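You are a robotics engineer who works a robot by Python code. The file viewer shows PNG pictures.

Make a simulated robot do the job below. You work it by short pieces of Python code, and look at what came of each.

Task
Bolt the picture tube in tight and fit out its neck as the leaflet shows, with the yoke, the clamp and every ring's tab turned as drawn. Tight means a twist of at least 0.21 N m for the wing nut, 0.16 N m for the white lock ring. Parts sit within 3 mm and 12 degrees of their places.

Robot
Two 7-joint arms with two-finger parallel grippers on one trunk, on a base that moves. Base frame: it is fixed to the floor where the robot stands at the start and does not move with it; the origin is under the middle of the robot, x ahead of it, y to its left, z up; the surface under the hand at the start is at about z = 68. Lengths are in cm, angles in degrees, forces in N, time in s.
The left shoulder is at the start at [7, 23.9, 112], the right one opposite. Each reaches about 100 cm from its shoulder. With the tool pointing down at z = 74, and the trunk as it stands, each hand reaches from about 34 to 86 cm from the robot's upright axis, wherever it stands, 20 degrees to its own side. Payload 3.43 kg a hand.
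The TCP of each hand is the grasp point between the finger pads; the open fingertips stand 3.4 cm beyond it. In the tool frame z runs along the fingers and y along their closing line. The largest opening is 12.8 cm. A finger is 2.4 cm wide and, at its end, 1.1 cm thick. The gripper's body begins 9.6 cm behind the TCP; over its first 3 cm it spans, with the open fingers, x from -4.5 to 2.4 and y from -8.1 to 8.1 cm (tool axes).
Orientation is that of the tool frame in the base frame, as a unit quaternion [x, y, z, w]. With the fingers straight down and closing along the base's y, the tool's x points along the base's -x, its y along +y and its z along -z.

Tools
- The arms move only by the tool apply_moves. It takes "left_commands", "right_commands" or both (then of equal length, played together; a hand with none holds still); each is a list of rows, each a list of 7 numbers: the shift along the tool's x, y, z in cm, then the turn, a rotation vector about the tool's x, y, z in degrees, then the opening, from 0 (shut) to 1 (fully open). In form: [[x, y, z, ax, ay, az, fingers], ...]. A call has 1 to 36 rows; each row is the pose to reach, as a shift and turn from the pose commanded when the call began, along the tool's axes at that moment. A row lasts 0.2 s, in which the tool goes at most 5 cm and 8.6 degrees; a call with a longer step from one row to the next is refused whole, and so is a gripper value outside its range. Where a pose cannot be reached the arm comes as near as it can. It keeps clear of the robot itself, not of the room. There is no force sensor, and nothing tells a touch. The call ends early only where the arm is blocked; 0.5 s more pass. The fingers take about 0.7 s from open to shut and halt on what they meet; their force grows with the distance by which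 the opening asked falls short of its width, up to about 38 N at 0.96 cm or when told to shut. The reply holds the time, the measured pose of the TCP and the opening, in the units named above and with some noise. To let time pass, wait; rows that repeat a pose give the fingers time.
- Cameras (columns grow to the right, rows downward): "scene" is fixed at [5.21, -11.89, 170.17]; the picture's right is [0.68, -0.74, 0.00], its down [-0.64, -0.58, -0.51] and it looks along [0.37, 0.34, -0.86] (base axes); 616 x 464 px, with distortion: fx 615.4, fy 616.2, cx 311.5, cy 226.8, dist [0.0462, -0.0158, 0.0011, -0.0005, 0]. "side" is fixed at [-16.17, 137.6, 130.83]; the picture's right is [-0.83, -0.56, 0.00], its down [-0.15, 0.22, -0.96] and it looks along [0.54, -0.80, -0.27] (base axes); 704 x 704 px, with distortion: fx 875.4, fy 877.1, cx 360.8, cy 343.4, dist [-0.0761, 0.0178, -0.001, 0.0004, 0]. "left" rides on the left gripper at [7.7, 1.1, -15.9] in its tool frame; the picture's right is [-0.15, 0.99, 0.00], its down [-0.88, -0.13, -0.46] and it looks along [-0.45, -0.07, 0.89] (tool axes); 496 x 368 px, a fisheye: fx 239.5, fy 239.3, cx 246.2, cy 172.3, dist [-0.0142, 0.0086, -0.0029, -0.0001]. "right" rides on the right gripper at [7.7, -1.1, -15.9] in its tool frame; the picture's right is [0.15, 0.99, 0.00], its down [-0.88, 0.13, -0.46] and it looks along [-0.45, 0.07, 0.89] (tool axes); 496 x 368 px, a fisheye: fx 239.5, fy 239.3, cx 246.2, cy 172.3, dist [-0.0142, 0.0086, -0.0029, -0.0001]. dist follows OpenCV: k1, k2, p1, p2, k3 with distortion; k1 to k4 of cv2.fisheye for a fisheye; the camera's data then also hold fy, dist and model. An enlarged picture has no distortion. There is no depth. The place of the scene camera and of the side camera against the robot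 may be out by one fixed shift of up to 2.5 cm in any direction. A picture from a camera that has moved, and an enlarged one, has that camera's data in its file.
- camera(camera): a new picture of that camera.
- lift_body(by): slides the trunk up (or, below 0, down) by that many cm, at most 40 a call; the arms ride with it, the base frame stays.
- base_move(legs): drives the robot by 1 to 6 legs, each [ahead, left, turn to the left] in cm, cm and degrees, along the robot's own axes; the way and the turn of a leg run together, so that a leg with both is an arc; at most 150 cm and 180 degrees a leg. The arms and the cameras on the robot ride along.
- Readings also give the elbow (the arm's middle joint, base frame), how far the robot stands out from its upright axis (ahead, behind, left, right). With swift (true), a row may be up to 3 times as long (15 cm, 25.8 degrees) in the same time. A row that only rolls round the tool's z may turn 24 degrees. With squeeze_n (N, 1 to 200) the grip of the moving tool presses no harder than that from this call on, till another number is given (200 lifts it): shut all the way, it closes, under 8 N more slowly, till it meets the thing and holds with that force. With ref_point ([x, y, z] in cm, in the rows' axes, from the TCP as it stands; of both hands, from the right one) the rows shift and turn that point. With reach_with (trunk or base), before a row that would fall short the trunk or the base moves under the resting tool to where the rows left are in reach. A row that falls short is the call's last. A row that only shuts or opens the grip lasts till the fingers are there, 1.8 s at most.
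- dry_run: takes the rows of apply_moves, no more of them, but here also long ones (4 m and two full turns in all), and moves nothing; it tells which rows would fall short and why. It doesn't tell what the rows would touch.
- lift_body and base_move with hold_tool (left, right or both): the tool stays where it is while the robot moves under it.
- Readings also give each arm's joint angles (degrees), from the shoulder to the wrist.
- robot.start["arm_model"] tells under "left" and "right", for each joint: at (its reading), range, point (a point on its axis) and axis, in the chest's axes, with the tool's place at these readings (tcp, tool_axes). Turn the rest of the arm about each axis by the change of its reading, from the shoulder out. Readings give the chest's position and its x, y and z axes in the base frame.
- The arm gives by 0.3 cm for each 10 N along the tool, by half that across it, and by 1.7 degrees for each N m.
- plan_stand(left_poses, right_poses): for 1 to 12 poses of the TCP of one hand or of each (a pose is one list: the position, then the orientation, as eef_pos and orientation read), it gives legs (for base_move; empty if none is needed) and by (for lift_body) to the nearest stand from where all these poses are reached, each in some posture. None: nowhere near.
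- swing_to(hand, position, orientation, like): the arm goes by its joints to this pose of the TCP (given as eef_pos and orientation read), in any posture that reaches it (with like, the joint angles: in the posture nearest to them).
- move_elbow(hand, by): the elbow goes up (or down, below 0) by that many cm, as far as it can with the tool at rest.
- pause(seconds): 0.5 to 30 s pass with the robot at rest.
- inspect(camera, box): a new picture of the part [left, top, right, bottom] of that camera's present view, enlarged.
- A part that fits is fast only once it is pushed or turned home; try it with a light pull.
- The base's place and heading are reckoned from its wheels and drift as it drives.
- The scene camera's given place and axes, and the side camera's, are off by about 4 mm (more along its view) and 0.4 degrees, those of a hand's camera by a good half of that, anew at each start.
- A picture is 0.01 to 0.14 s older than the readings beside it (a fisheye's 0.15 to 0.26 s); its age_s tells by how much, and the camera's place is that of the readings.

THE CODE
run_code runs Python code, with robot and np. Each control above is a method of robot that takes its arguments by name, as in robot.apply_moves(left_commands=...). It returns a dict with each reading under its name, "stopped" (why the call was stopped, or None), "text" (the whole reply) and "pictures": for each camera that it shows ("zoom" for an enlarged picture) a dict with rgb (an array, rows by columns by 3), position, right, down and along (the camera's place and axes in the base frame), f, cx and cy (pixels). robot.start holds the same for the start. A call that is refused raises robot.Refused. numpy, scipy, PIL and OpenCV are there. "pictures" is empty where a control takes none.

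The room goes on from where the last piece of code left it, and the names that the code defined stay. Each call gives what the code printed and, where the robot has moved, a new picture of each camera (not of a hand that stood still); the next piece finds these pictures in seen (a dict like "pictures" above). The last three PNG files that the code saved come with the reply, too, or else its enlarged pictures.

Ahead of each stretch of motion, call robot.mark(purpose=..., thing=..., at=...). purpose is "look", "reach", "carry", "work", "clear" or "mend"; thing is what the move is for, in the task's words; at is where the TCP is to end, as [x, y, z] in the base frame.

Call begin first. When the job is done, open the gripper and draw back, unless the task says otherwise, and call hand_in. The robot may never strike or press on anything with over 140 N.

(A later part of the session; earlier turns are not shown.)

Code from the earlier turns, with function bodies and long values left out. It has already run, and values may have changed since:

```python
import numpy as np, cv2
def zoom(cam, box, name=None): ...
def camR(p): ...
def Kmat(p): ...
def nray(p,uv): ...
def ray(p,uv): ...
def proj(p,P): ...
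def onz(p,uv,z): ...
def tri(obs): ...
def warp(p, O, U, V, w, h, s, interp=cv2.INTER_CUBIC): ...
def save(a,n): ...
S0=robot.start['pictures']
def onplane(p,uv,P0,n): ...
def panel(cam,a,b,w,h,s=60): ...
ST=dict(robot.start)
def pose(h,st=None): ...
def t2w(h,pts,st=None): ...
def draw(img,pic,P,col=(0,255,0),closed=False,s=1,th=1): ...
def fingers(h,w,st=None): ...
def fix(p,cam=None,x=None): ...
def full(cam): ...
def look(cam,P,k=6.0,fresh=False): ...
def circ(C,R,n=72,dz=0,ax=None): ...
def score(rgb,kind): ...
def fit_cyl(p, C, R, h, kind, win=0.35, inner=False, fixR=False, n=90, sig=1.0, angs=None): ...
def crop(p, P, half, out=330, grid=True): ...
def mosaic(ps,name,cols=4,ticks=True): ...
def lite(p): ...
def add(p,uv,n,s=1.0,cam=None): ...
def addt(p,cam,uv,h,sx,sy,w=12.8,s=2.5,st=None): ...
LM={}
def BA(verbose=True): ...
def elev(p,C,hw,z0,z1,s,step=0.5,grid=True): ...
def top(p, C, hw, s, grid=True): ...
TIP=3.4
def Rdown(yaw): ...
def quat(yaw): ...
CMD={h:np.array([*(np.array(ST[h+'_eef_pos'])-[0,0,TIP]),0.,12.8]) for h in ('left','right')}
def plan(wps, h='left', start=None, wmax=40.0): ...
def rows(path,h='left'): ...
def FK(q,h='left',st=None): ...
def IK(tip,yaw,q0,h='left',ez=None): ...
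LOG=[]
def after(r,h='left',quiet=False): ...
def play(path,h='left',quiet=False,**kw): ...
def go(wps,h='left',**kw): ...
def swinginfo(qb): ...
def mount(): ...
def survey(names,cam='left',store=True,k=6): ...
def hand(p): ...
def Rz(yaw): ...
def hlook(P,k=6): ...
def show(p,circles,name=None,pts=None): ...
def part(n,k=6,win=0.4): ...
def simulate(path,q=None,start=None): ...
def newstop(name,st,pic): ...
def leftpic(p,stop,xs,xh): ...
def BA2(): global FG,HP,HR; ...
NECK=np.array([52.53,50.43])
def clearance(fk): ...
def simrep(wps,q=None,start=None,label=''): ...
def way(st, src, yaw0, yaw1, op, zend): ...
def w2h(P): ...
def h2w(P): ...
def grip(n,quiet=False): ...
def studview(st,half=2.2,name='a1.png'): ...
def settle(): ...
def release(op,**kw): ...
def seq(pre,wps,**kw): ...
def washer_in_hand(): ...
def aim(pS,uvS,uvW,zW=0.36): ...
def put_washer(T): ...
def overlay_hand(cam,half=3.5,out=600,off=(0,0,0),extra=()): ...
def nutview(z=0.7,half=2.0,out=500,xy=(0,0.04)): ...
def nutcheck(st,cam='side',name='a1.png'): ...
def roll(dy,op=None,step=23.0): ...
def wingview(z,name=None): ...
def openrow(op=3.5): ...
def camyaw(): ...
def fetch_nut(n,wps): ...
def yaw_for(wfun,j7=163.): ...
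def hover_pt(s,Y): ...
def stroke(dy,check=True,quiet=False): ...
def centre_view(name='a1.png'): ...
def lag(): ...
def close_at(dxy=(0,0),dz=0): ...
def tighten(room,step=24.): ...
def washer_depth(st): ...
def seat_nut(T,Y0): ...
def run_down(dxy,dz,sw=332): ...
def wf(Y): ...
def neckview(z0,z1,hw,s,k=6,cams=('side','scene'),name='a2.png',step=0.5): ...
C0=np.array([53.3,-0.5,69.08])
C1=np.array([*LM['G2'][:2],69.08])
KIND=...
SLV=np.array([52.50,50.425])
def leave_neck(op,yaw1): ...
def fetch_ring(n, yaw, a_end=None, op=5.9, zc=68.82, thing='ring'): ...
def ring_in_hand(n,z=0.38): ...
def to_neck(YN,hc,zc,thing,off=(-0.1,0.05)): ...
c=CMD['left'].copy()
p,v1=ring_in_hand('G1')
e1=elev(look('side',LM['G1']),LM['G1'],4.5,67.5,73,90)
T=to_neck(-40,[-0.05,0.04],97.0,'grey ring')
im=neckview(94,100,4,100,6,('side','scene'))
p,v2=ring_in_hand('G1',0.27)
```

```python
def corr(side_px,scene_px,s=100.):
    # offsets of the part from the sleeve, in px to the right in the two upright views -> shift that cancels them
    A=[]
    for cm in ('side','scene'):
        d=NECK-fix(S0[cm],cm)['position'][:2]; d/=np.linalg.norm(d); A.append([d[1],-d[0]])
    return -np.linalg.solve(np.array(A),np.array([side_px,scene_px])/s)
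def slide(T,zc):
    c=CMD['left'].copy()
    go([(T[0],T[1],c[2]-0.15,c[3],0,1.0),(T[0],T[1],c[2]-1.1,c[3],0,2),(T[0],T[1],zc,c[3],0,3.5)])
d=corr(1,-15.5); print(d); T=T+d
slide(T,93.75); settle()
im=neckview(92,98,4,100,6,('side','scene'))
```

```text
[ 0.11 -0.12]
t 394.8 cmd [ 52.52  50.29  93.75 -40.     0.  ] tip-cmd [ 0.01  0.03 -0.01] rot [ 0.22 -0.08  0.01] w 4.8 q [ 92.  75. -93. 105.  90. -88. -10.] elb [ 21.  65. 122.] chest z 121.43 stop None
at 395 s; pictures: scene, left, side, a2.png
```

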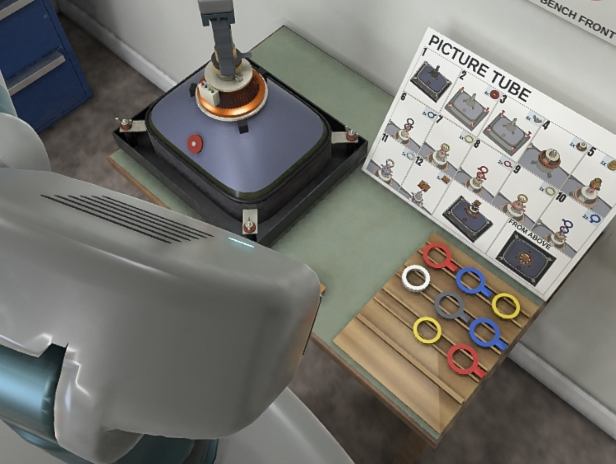

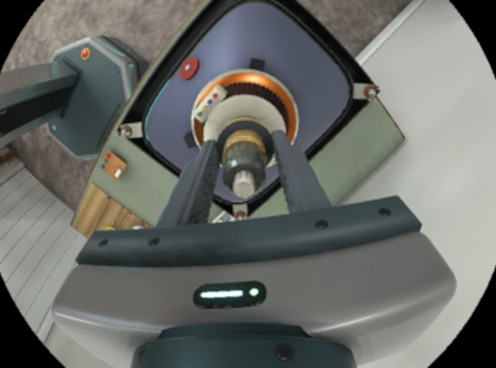

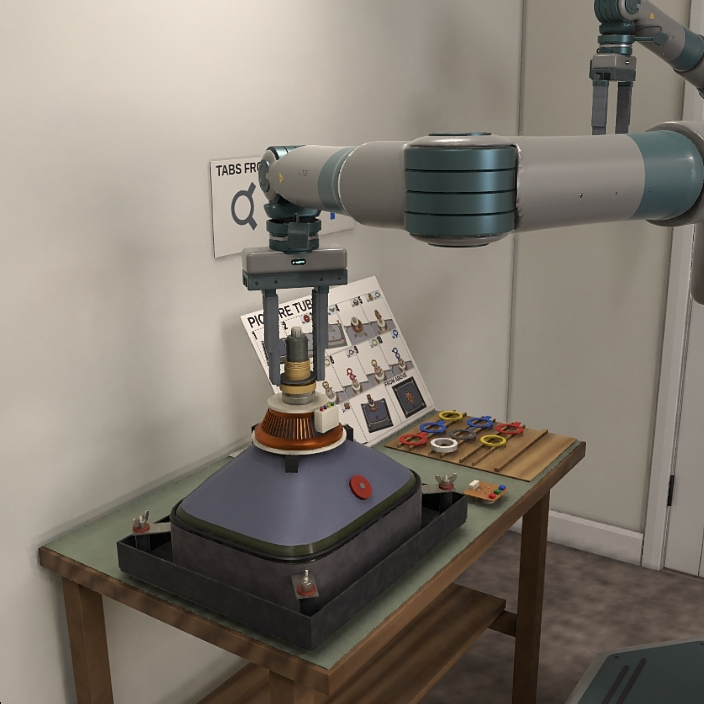

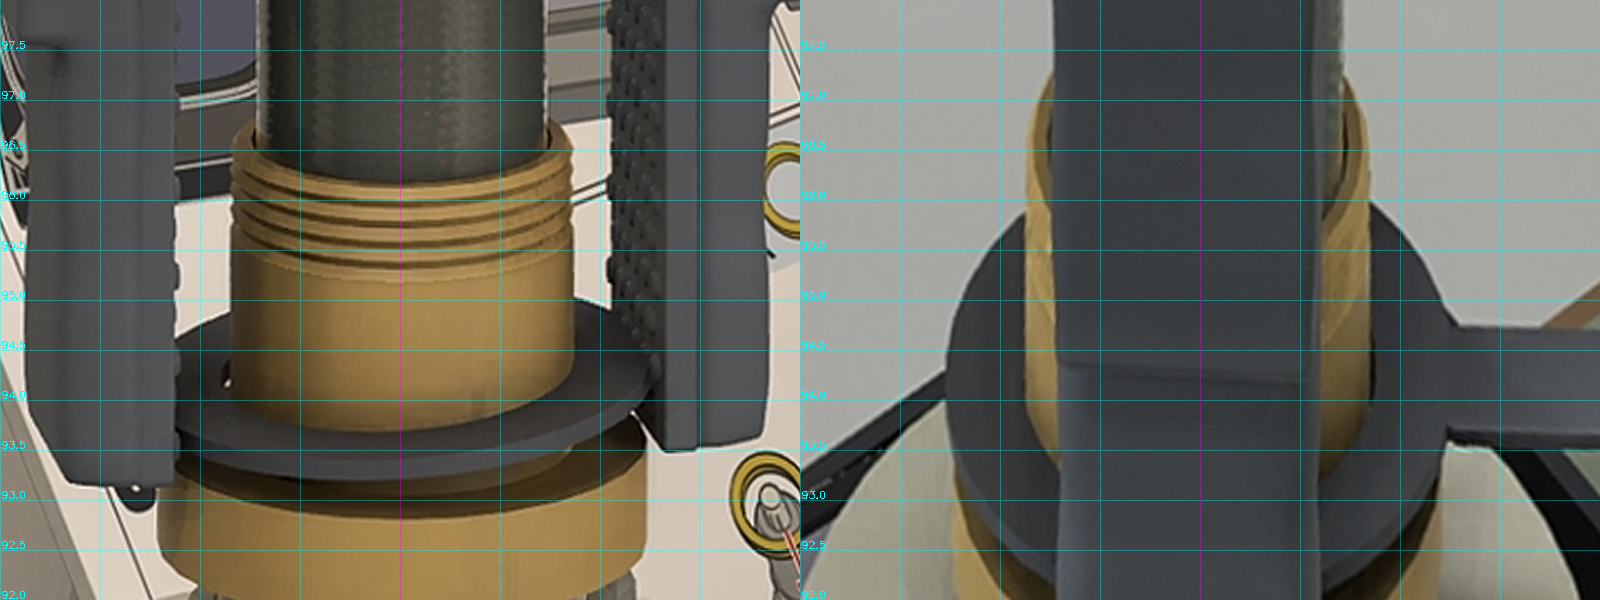

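```python
def let_go(op,thing):
    c=CMD['left'].copy(); robot.mark(purpose='clear',thing=thing,at=[c[0],c[1],103+TIP]); c[4]=op; play([c],quiet=True)
def slant_pick(n,yaw0,yaw1,op0,op1,zc=68.82):
    p,f=part(n,k=4); C=h2w(f['C']); assert f['inl']>45 and np.linalg.norm(C[:2]-LM[n][:2])<0.4
    go([(C[0],C[1],69.8,yaw0,op0,3),(C[0],C[1],zc,yaw0,op0,3),(C[0],C[1],zc,(yaw0+2*yaw1)/3,op1,3)])
    c=CMD['left'].copy(); c[3]=yaw1; c[4]=0; play([c],squeeze_n=14)
def tabs_view(z,name='a3.png',hw=5,s=60):
    C=np.array([*SLV,z]); im=top(look('scene',C),C,hw,s); 
    if name: save(im,name)
    return im
let_go(6.0,'grey ring')
fetch_ring('G2',-50,a_end=-63,op=6.4,thing='grey ring')
e=neckview(92,98,4,83,6,('side',)); tv=tabs_view(93.8,None,5,49.8)
save(np.hstack([e,tv]),'a2.png')
slant_pick('G2',-50,-63,6.4,5.55)
p,v1=ring_in_hand('G2',0.3); e1=elev(look('side',LM['G2']),LM['G2'],4.5,67.5,73,90)
save(np.hstack([v1,e1]),'a1.png')
```

```text
rows 21 clear 8.7 err 0.00 q [  71.   14. -102.   94.   70.  -75.   34.]
t 400.8 cmd [ 53.29  -0.22  70.6  -50.     6.4 ] tip-cmd [-0.12 -0.03 -0.02] rot [-0.15 -0.06 -0.31] w 6.37 q [  73.   15. -103.   95.   71.  -74.   35.] elb [ 47.  32. 108.] chest z 121.12 stop None
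G2 in hand [ 0.07  0.14 -1.4 ] -> cmd xy [53.44 -0.18 69.18] d [0.15 0.04 0.  ] R 2.540 med 0.21 inl 83
t 404.2 cmd [ 53.44  -0.18  68.82 -58.67   5.55] tip-cmd [-0.05 -0.07  0.02] rot [0.07 0.36 0.  ] w 5.55 q [  72.   14. -105.   93.   70.  -73.   26.] elb [ 47.  31. 107.] chest z 121.12 stop None
t 405.6 cmd [ 53.44  -0.18  68.82 -63.     0.  ] tip-cmd [-0.07 -0.04  0.02] rot [0.12 0.2  0.07] w 4.95 q [  72.   14. -106.   93.   71.  -72.   22.] elb [ 47.  31. 108.] chest z 121.24 stop None
at 406 s; pictures: scene, left, side, a2.png, a1.png
```

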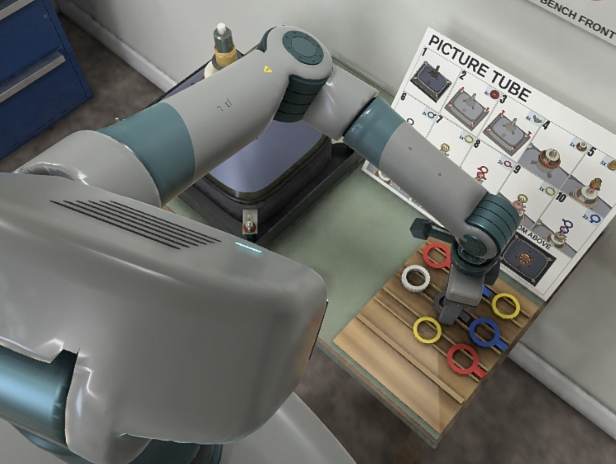

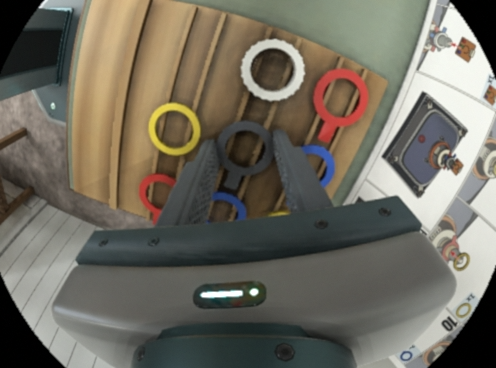

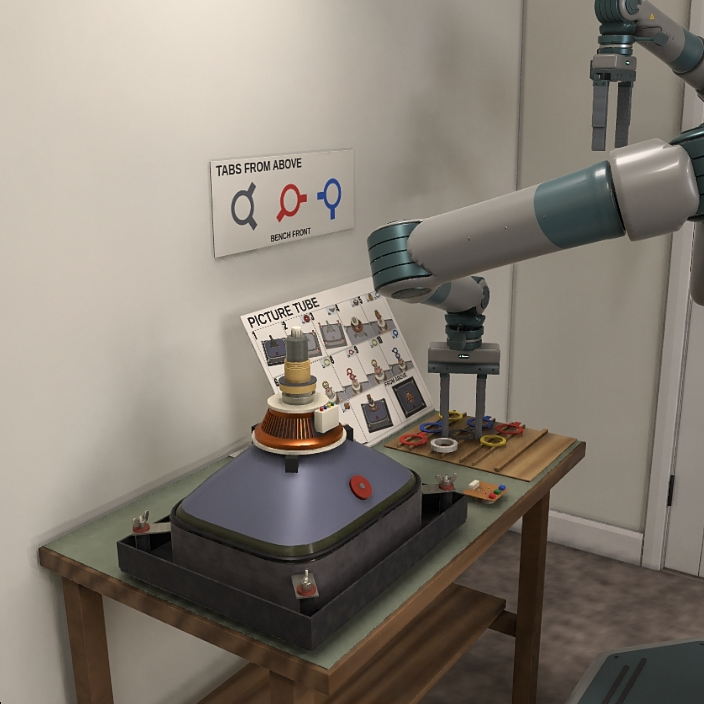

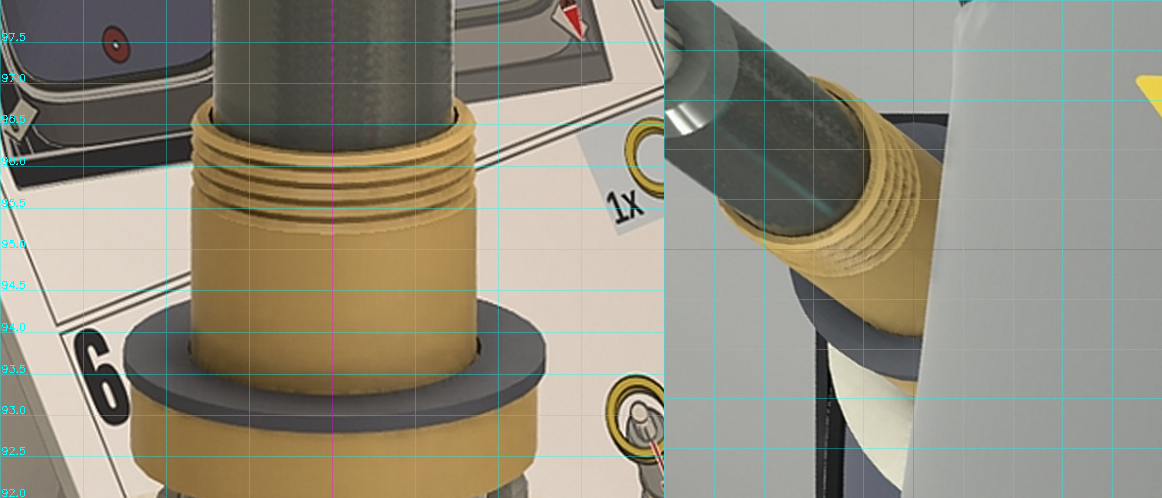

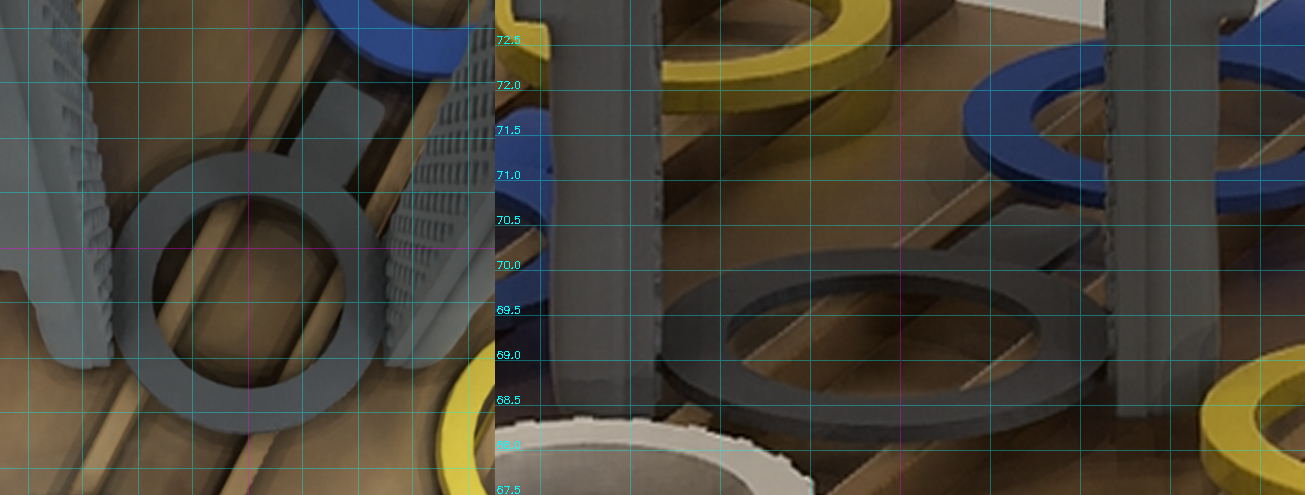

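```python
T=to_neck(-110.8,[0.0,0.03],96.95,'grey ring',off=(-0.05,0.0))
im=neckview(94.5,99.5,4,100,6,('side','scene'))
p,v2=ring_in_hand('G1',0.3); save(v2,'a3.png')
```

```text
rows 26 clear 11.0 err 0.00 q [ 99.  75. -98. 104.  93. -91. -81.]
t 411.9 cmd [  52.42   50.44   96.95 -110.8     0.  ] tip-cmd [ 0.3  -0.09  0.03] rot [0.   0.   0.02] w 4.95 q [ 97.  74. -95. 105.  92. -92. -81.] elb [ 22.  64. 123.] chest z 121.45 stop None
at 412 s; pictures: scene, left, side, a2.png, a3.png
```

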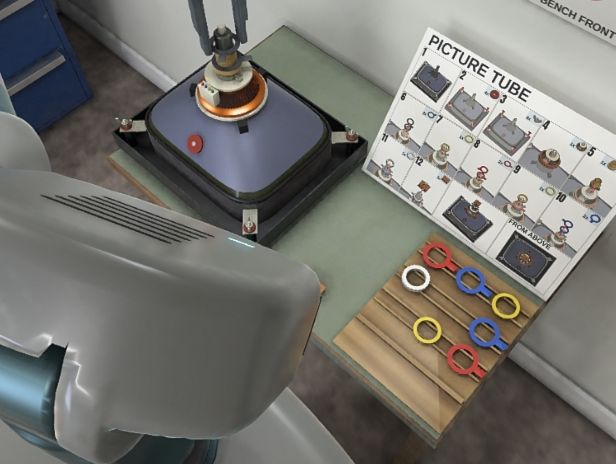

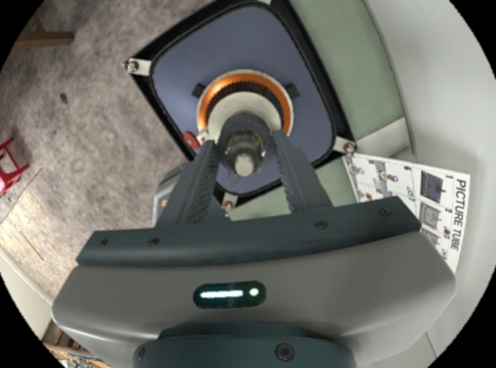

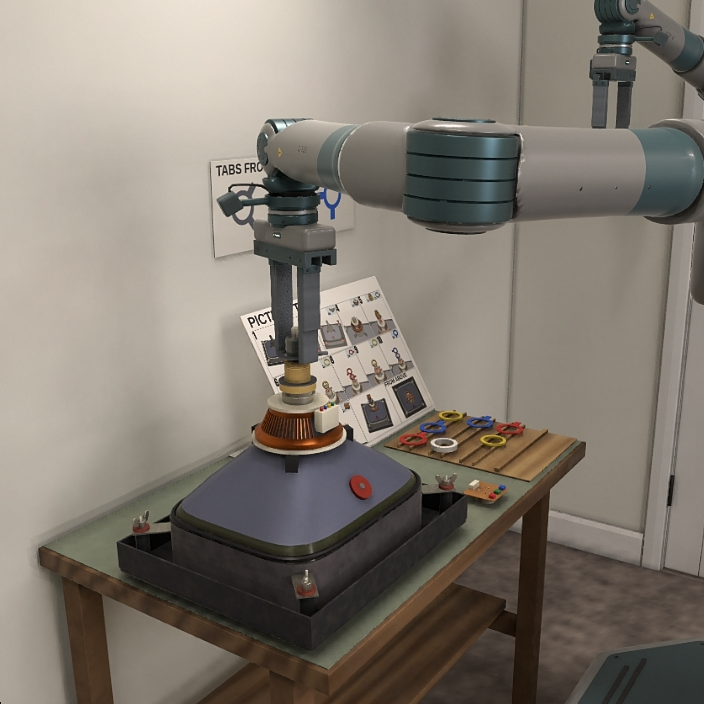

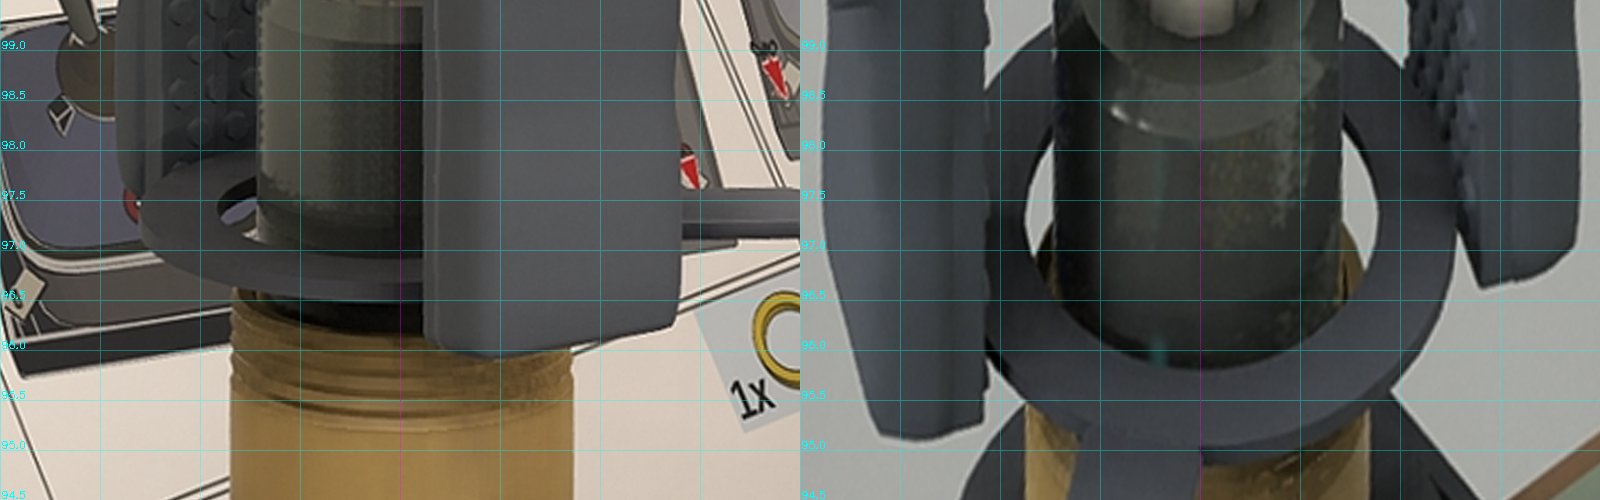

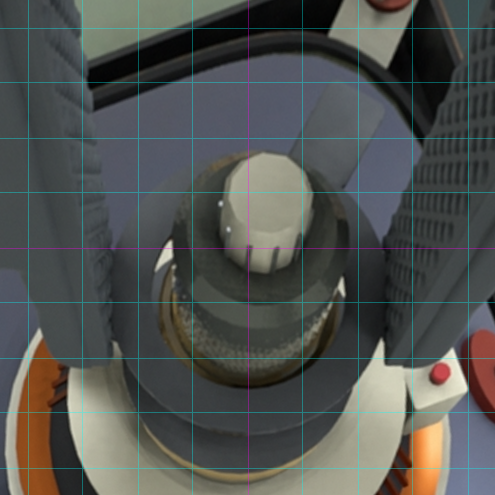

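```python
d=corr(-8.5,4); print(d); T=T+d
slide(T,93.9)
im=neckview(92.5,97.5,4,80,6,('side','scene'))
```

```text
[-0.08 -0.04]
t 414.4 cmd [  52.34   50.4    93.9  -110.8     0.  ] tip-cmd [ 0.13 -0.18  0.12] rot [0.   0.   0.02] w 4.91 q [ 96.  75. -98. 105.  91. -87. -81.] elb [ 21.  65. 123.] chest z 121.29 stop None
at 414 s; pictures: scene, left, side, a2.png
```

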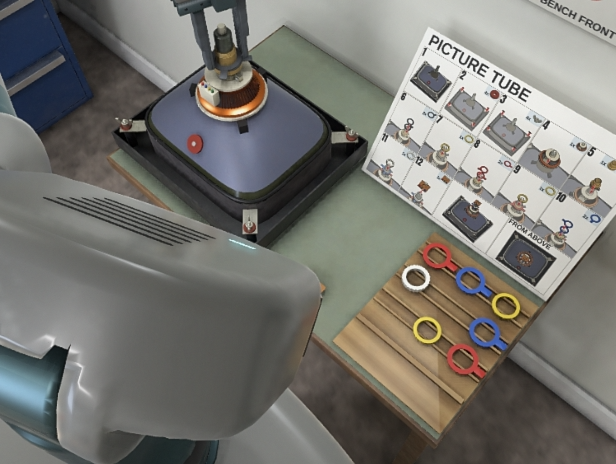

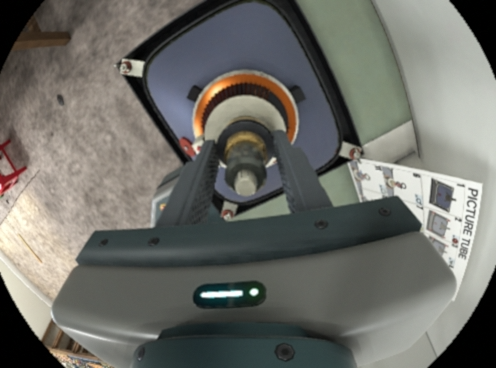

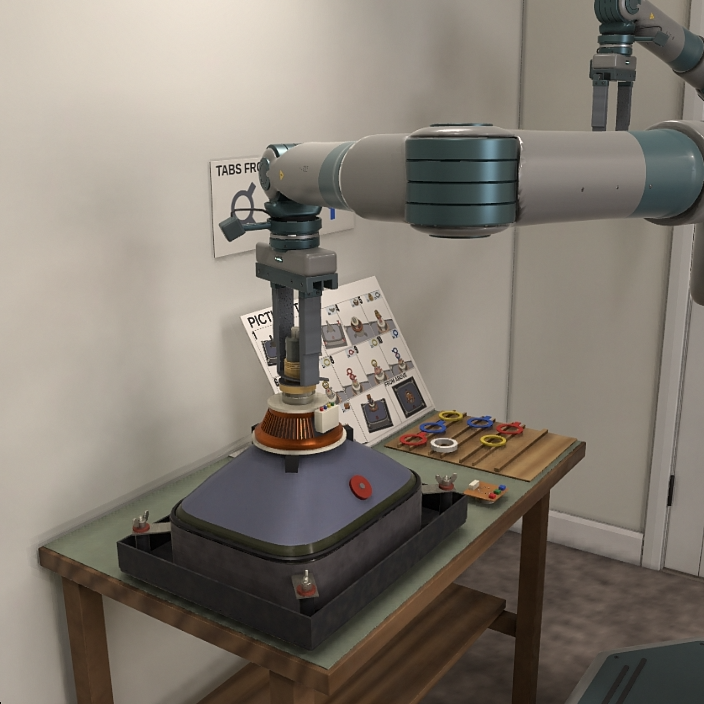

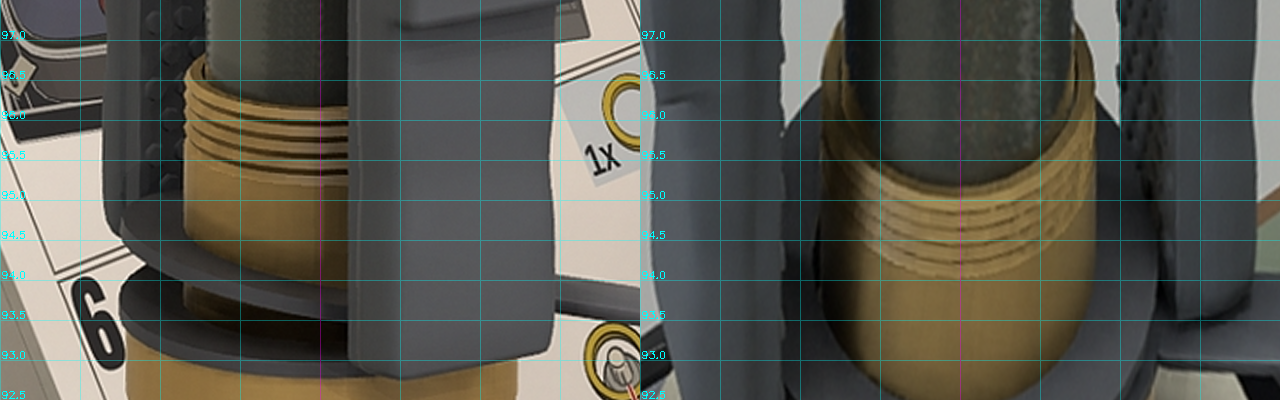

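```python
let_go(6.0,'grey ring'); settle()
im=neckview(92,97.5,4.5,80,6,('side','scene'))
```

```text
at 416 s; pictures: scene, left, side, a2.png
```

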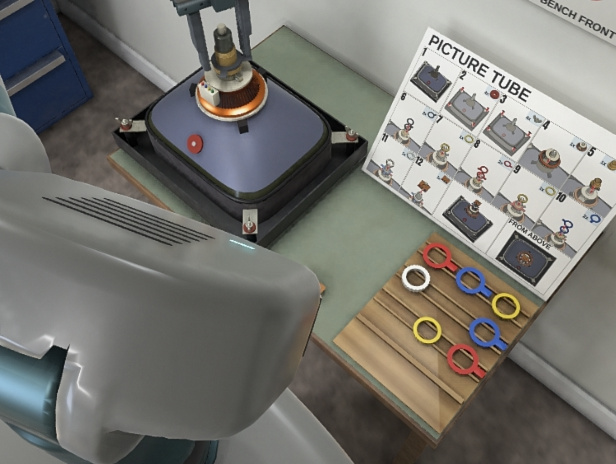

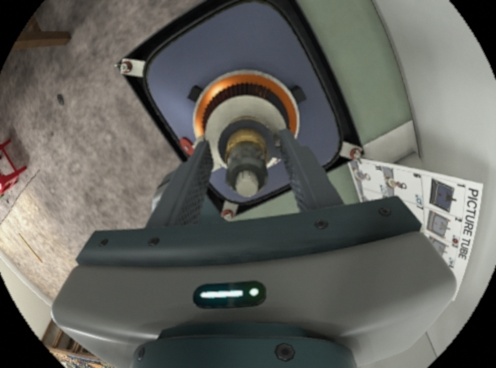

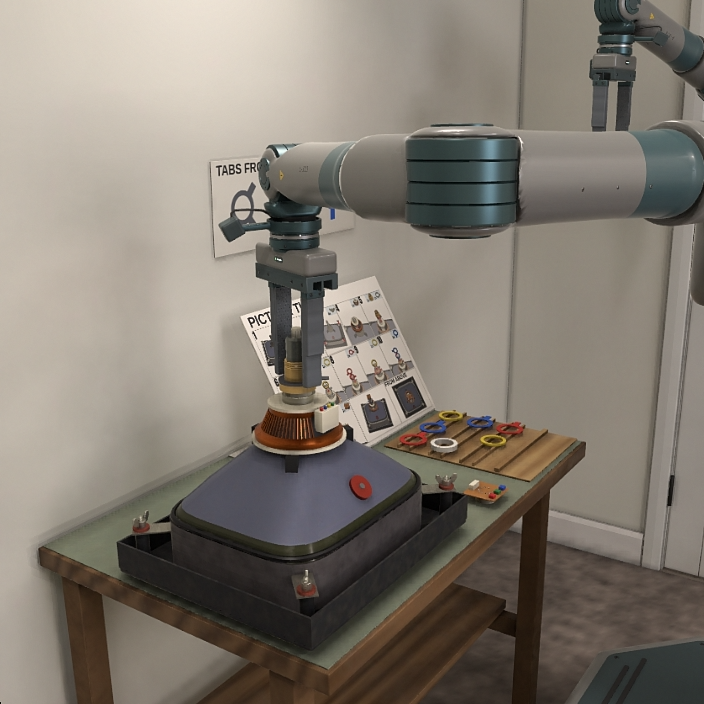

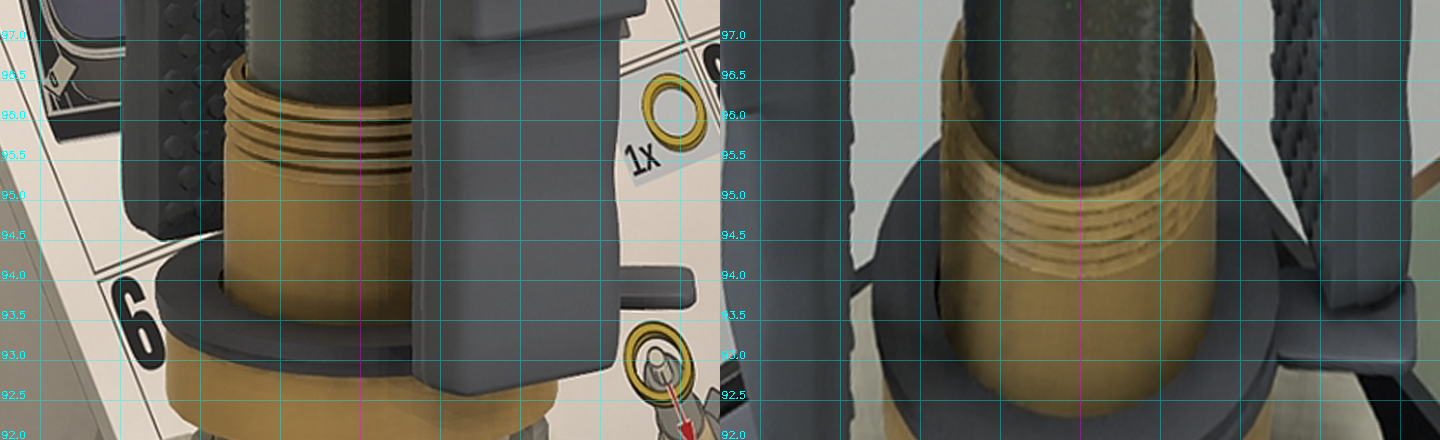

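```python
fetch_ring('Y1',-90,op=5.6,zc=68.92,thing='yellow spacer'); grip(16)
assert 4.4<ST['left_width']<4.8
def ring_fit(n,z,angs=None):
    kd,R,h=KIND[n[0]]; P=np.array([0,0.04,z]); p=hlook(P,3.6)
    f=fit_cyl(p,P,R,h,kd,fixR=True,angs=np.r_[25:56:2,125:236:2,305:336:2] if angs is None else angs); print(n,'in hand',f['C'],'inl',f['inl']); return f['C']
hc=ring_fit('Y1',0.33)
T=to_neck(-75,hc[:2],97.0,'yellow spacer',off=(-0.08,-0.02))
im=neckview(94.5,99.5,4,100,6,('side','scene'))
tabs_view(93.9,'a3.png',5,50);
```

```text
rows 23 clear 8.9 err 0.00 q [  72.   15. -108.  103.   67.  -73.    5.]
t 421.2 cmd [ 46.99  -0.22  68.92 -90.     5.6 ] tip-cmd [ 0.09  0.   -0.18] rot [ 0.08 -0.08 -0.16] w 5.65 q [  72.   15. -108.  103.   66.  -73.    5.] elb [ 47.  32. 107.] chest z 121.33 stop None
t 422.2 cmd [ 46.99  -0.22  68.92 -90.     0.  ] tip-cmd [ 0.11  0.02 -0.16] rot [ 0.24  0.08 -0.16] w 4.44 q [  72.   15. -108.  103.   66.  -73.    5.] elb [ 47.  32. 107.] chest z 121.33 stop None
Y1 in hand [0.07 0.02 0.33] inl 85
rows 26 clear 11.0 err 0.00 q [ 99.  75. -97. 104.  93. -91. -46.]
t 428.7 cmd [ 52.38  50.47  97.   -75.     0.  ] tip-cmd [ 0.11 -0.08  0.04] rot [-0.25  0.05  0.11] w 4.44 q [100.  74. -97. 104.  93. -91. -45.] elb [ 21.  65. 123.] chest z 121.2 stop None
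at 429 s; pictures: scene, left, side, a2.png, a3.png
```

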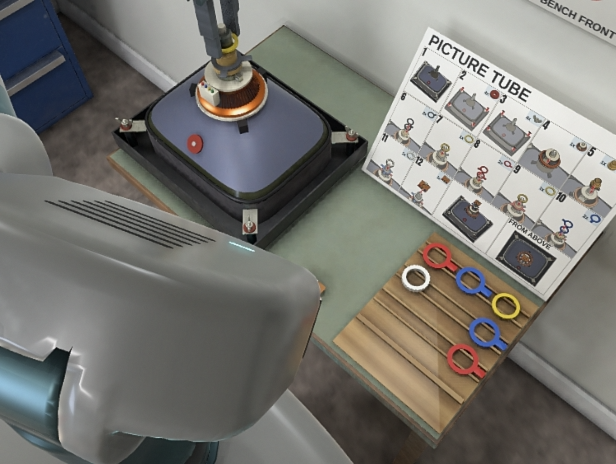

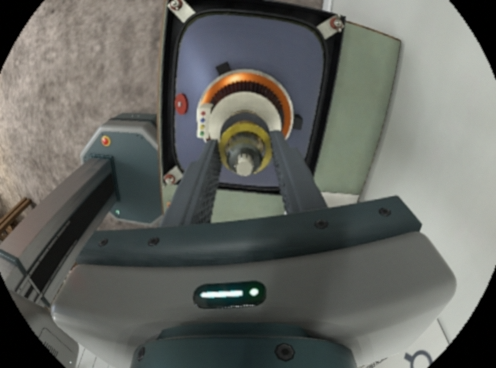

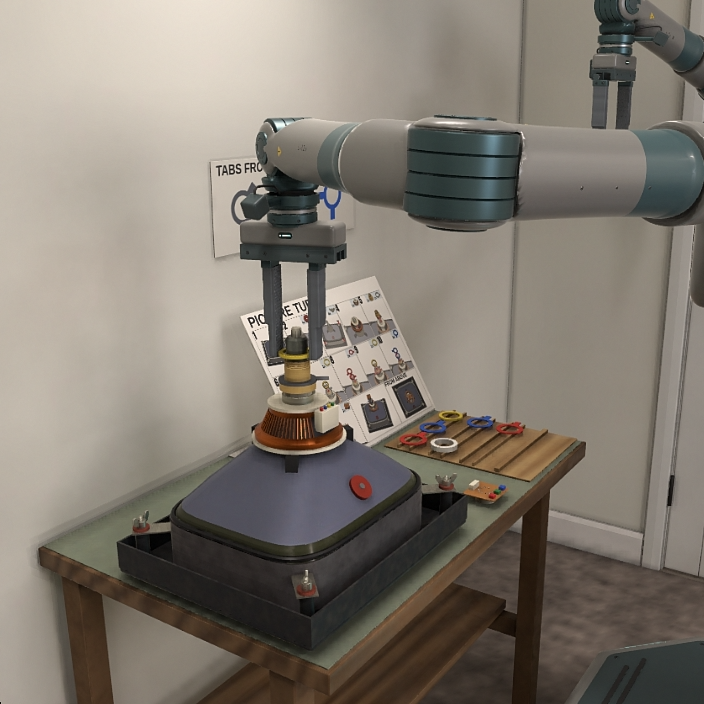

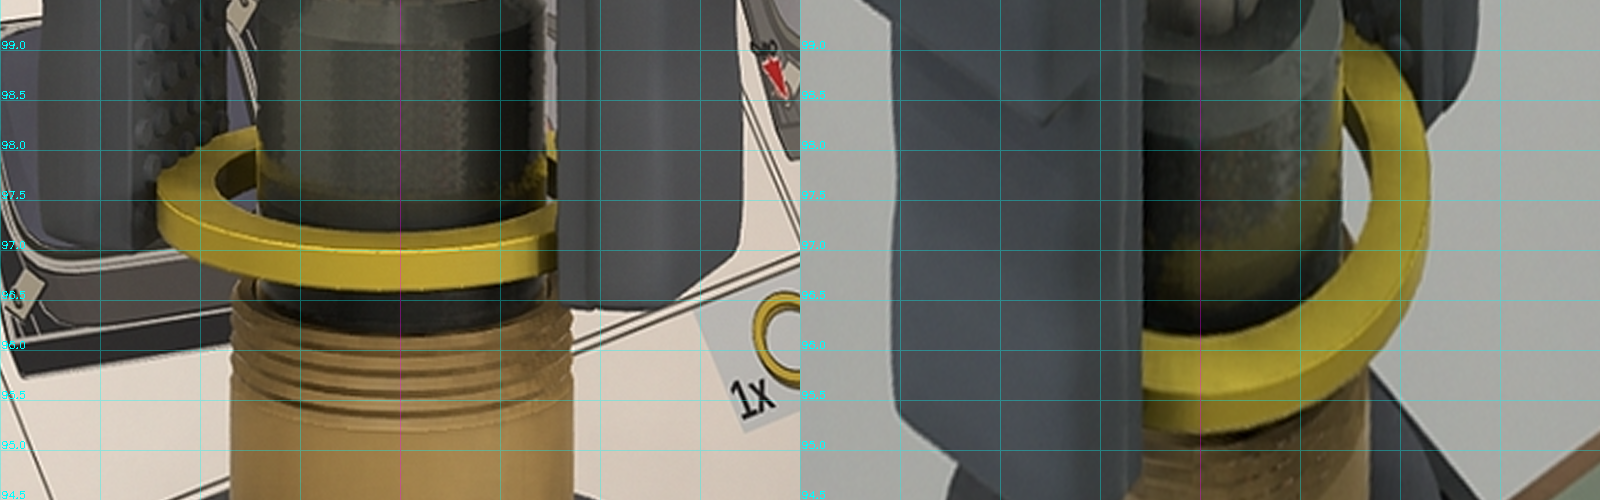

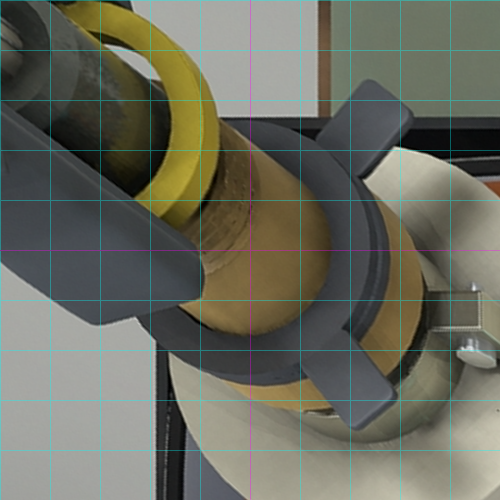

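```python
import inspect as _i
d=corr(-9.5,-3.5); print(d); T=T+d
robot.mark(purpose='carry',thing='yellow spacer',at=[T[0],T[1],94.1+TIP])
slide(T,94.1); settle()
print(ST['left_width'], LOG[-1])
neckview(92.5,98.5,4,100)
```

```text
[-0.04 -0.11]
t 431.2 cmd [ 52.35  50.36  94.1  -75.     0.  ] tip-cmd [ 0.1 -0.  -0.1] rot [-0.16 -0.02  0.11] w 4.41 q [ 97.  75. -98. 105.  91. -88. -45.] elb [ 21.  64. 122.] chest z 121.2 stop None
4.41 ('left', array([ 52.35,  50.36,  94.1 , -75.  ,   0.  ]), array([52.44, 50.36, 94.  ]), array([-0.16, -0.02,  0.11]), 4.41, [96.8, 74.7, -98.2, 105.2, 91.2, -87.8, -44.6])
at 432 s; pictures: scene, left, side, a2.png
```

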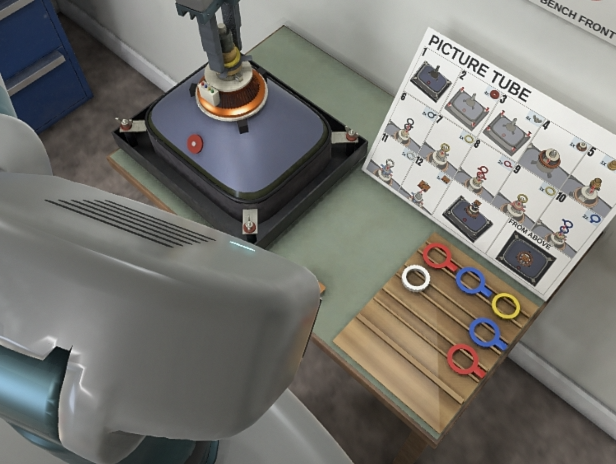

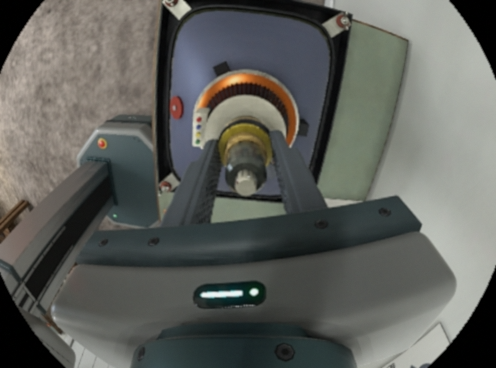

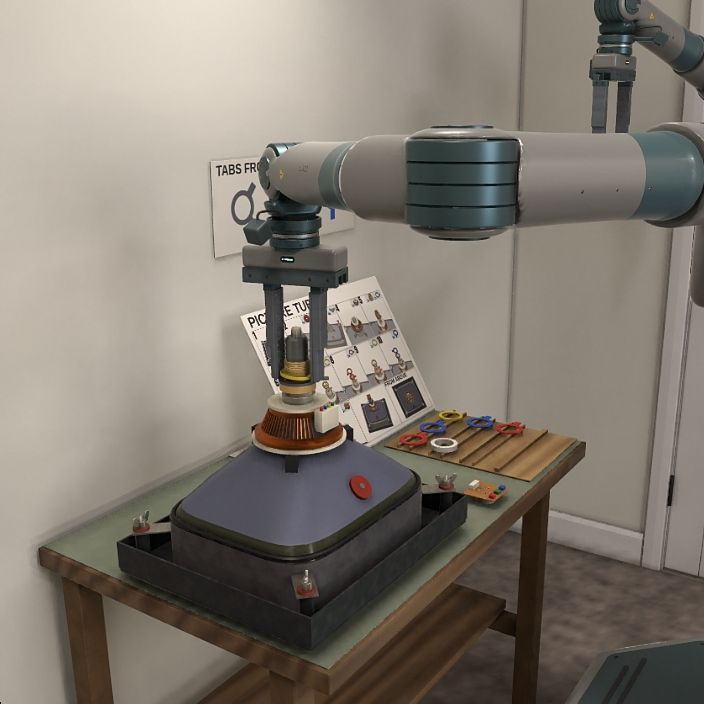

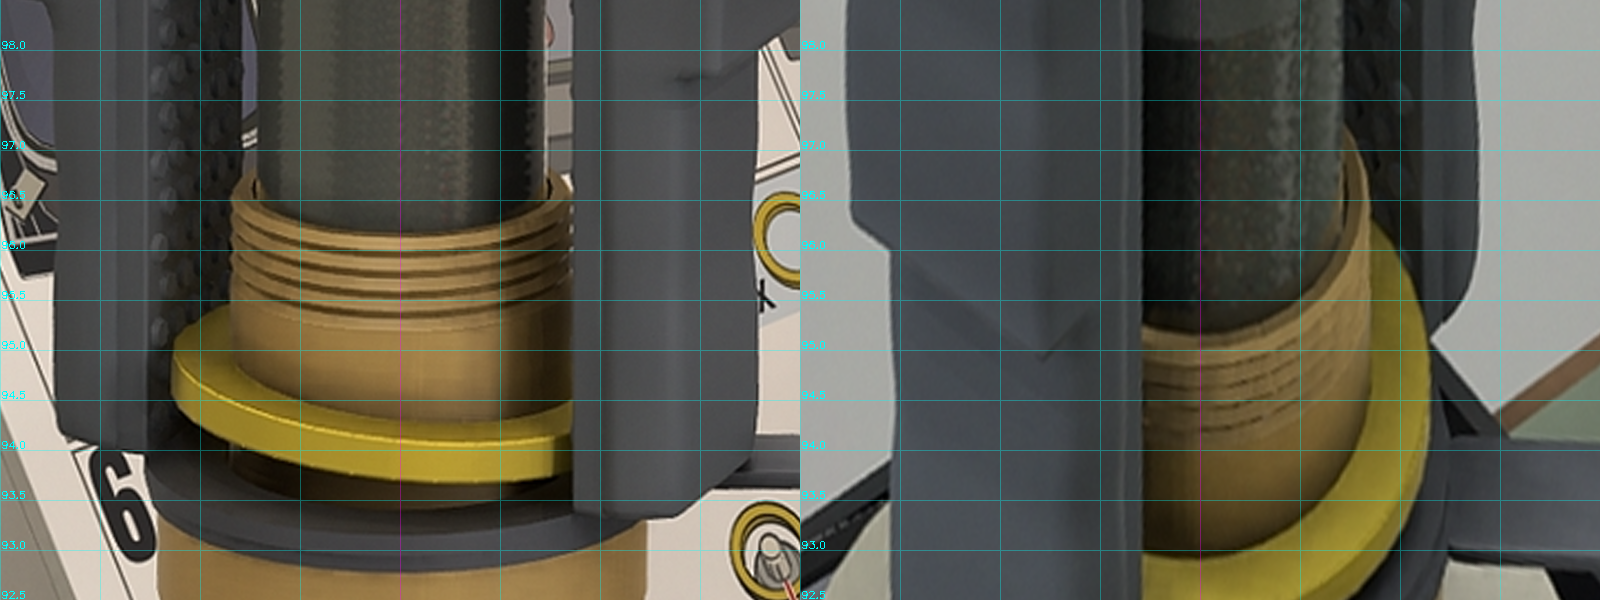

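```python
let_go(5.6,'yellow spacer'); settle()
neckview(92.5,98.5,4,100); tabs_view(93.9)
```

```text
at 433 s; pictures: scene, left, side, a2.png, a3.png
```

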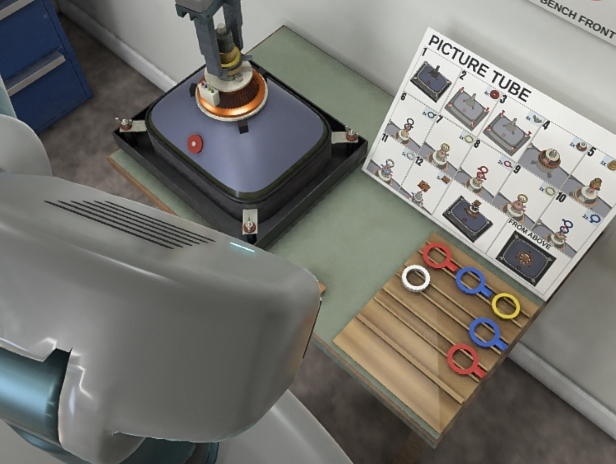

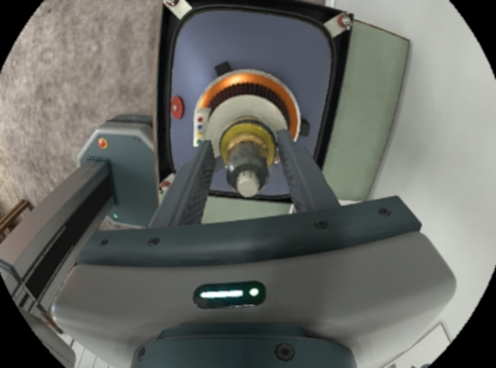

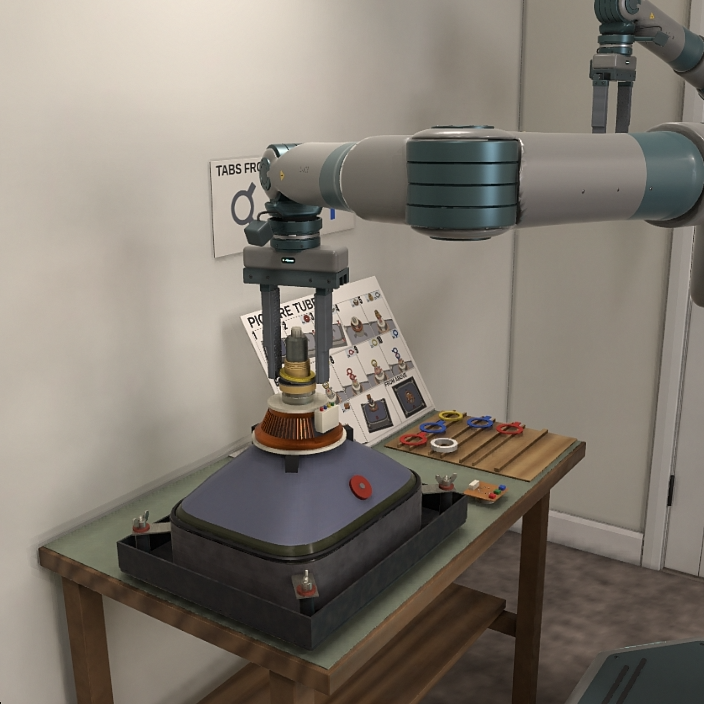

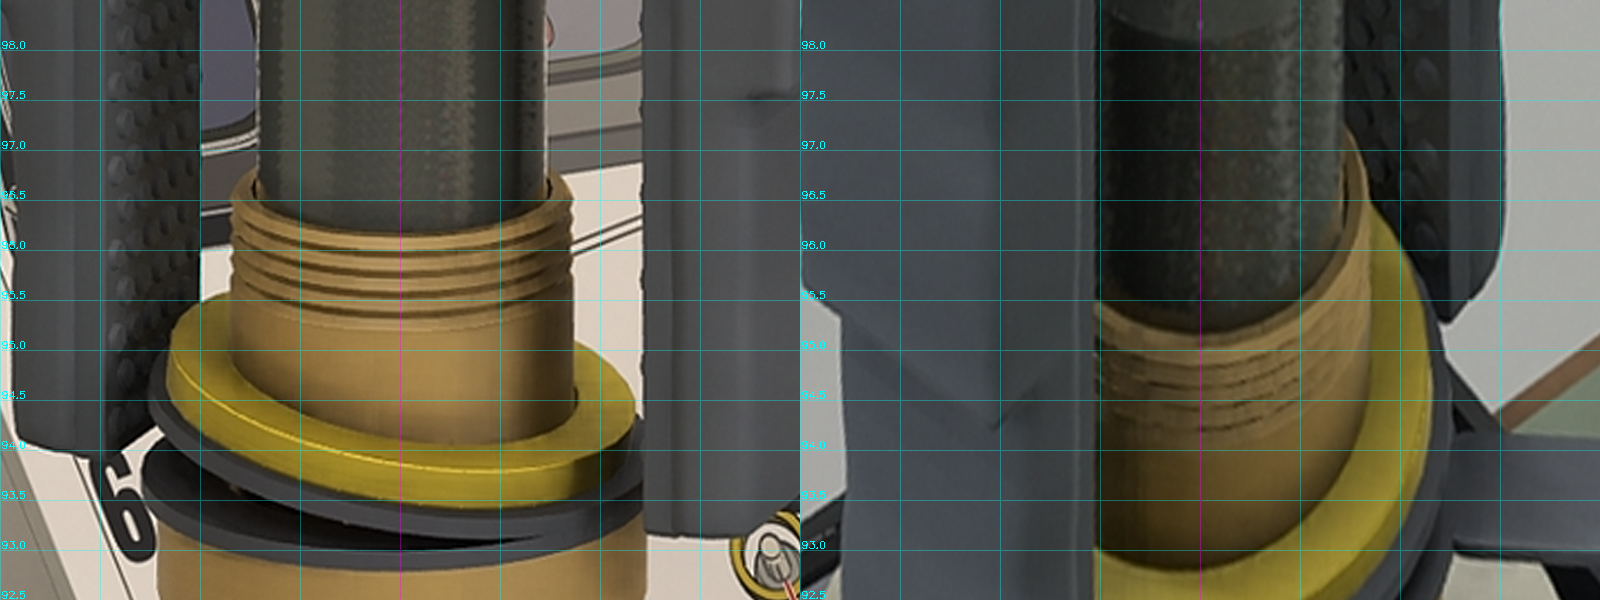

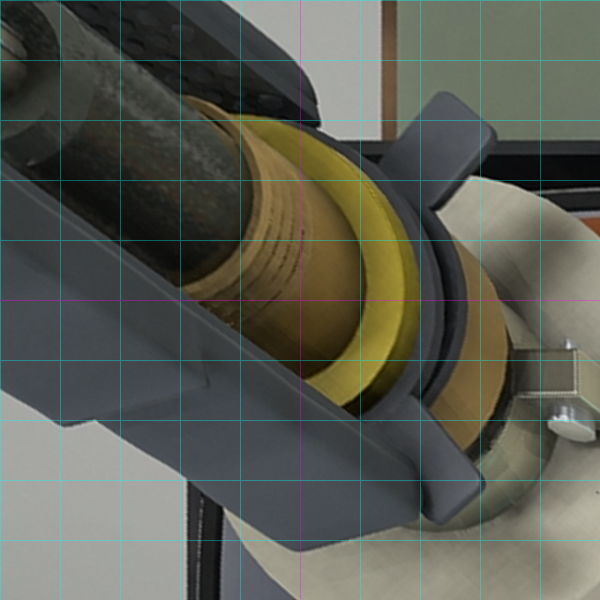

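```python
c=CMD['left'].copy()
robot.mark(purpose='clear',thing='yellow spacer',at=[c[0],c[1],102+TIP])
go([(c[0],c[1],95,c[3],5.6,2),(c[0],c[1],102,c[3],5.6,10)])
neckview(92.5,98.5,4,100); tabs_view(93.9)
```

```text
t 434.6 cmd [ 52.35  50.36 102.   -75.     5.6 ] tip-cmd [ 0.05 -0.33 -0.09] rot [-0.16 -0.02  0.11] w 5.64 q [102.  74. -93. 104.  96. -98. -44.] elb [ 22.  64. 125.] chest z 121.2 stop None
at 435 s; pictures: scene, left, side, a2.png, a3.png
```

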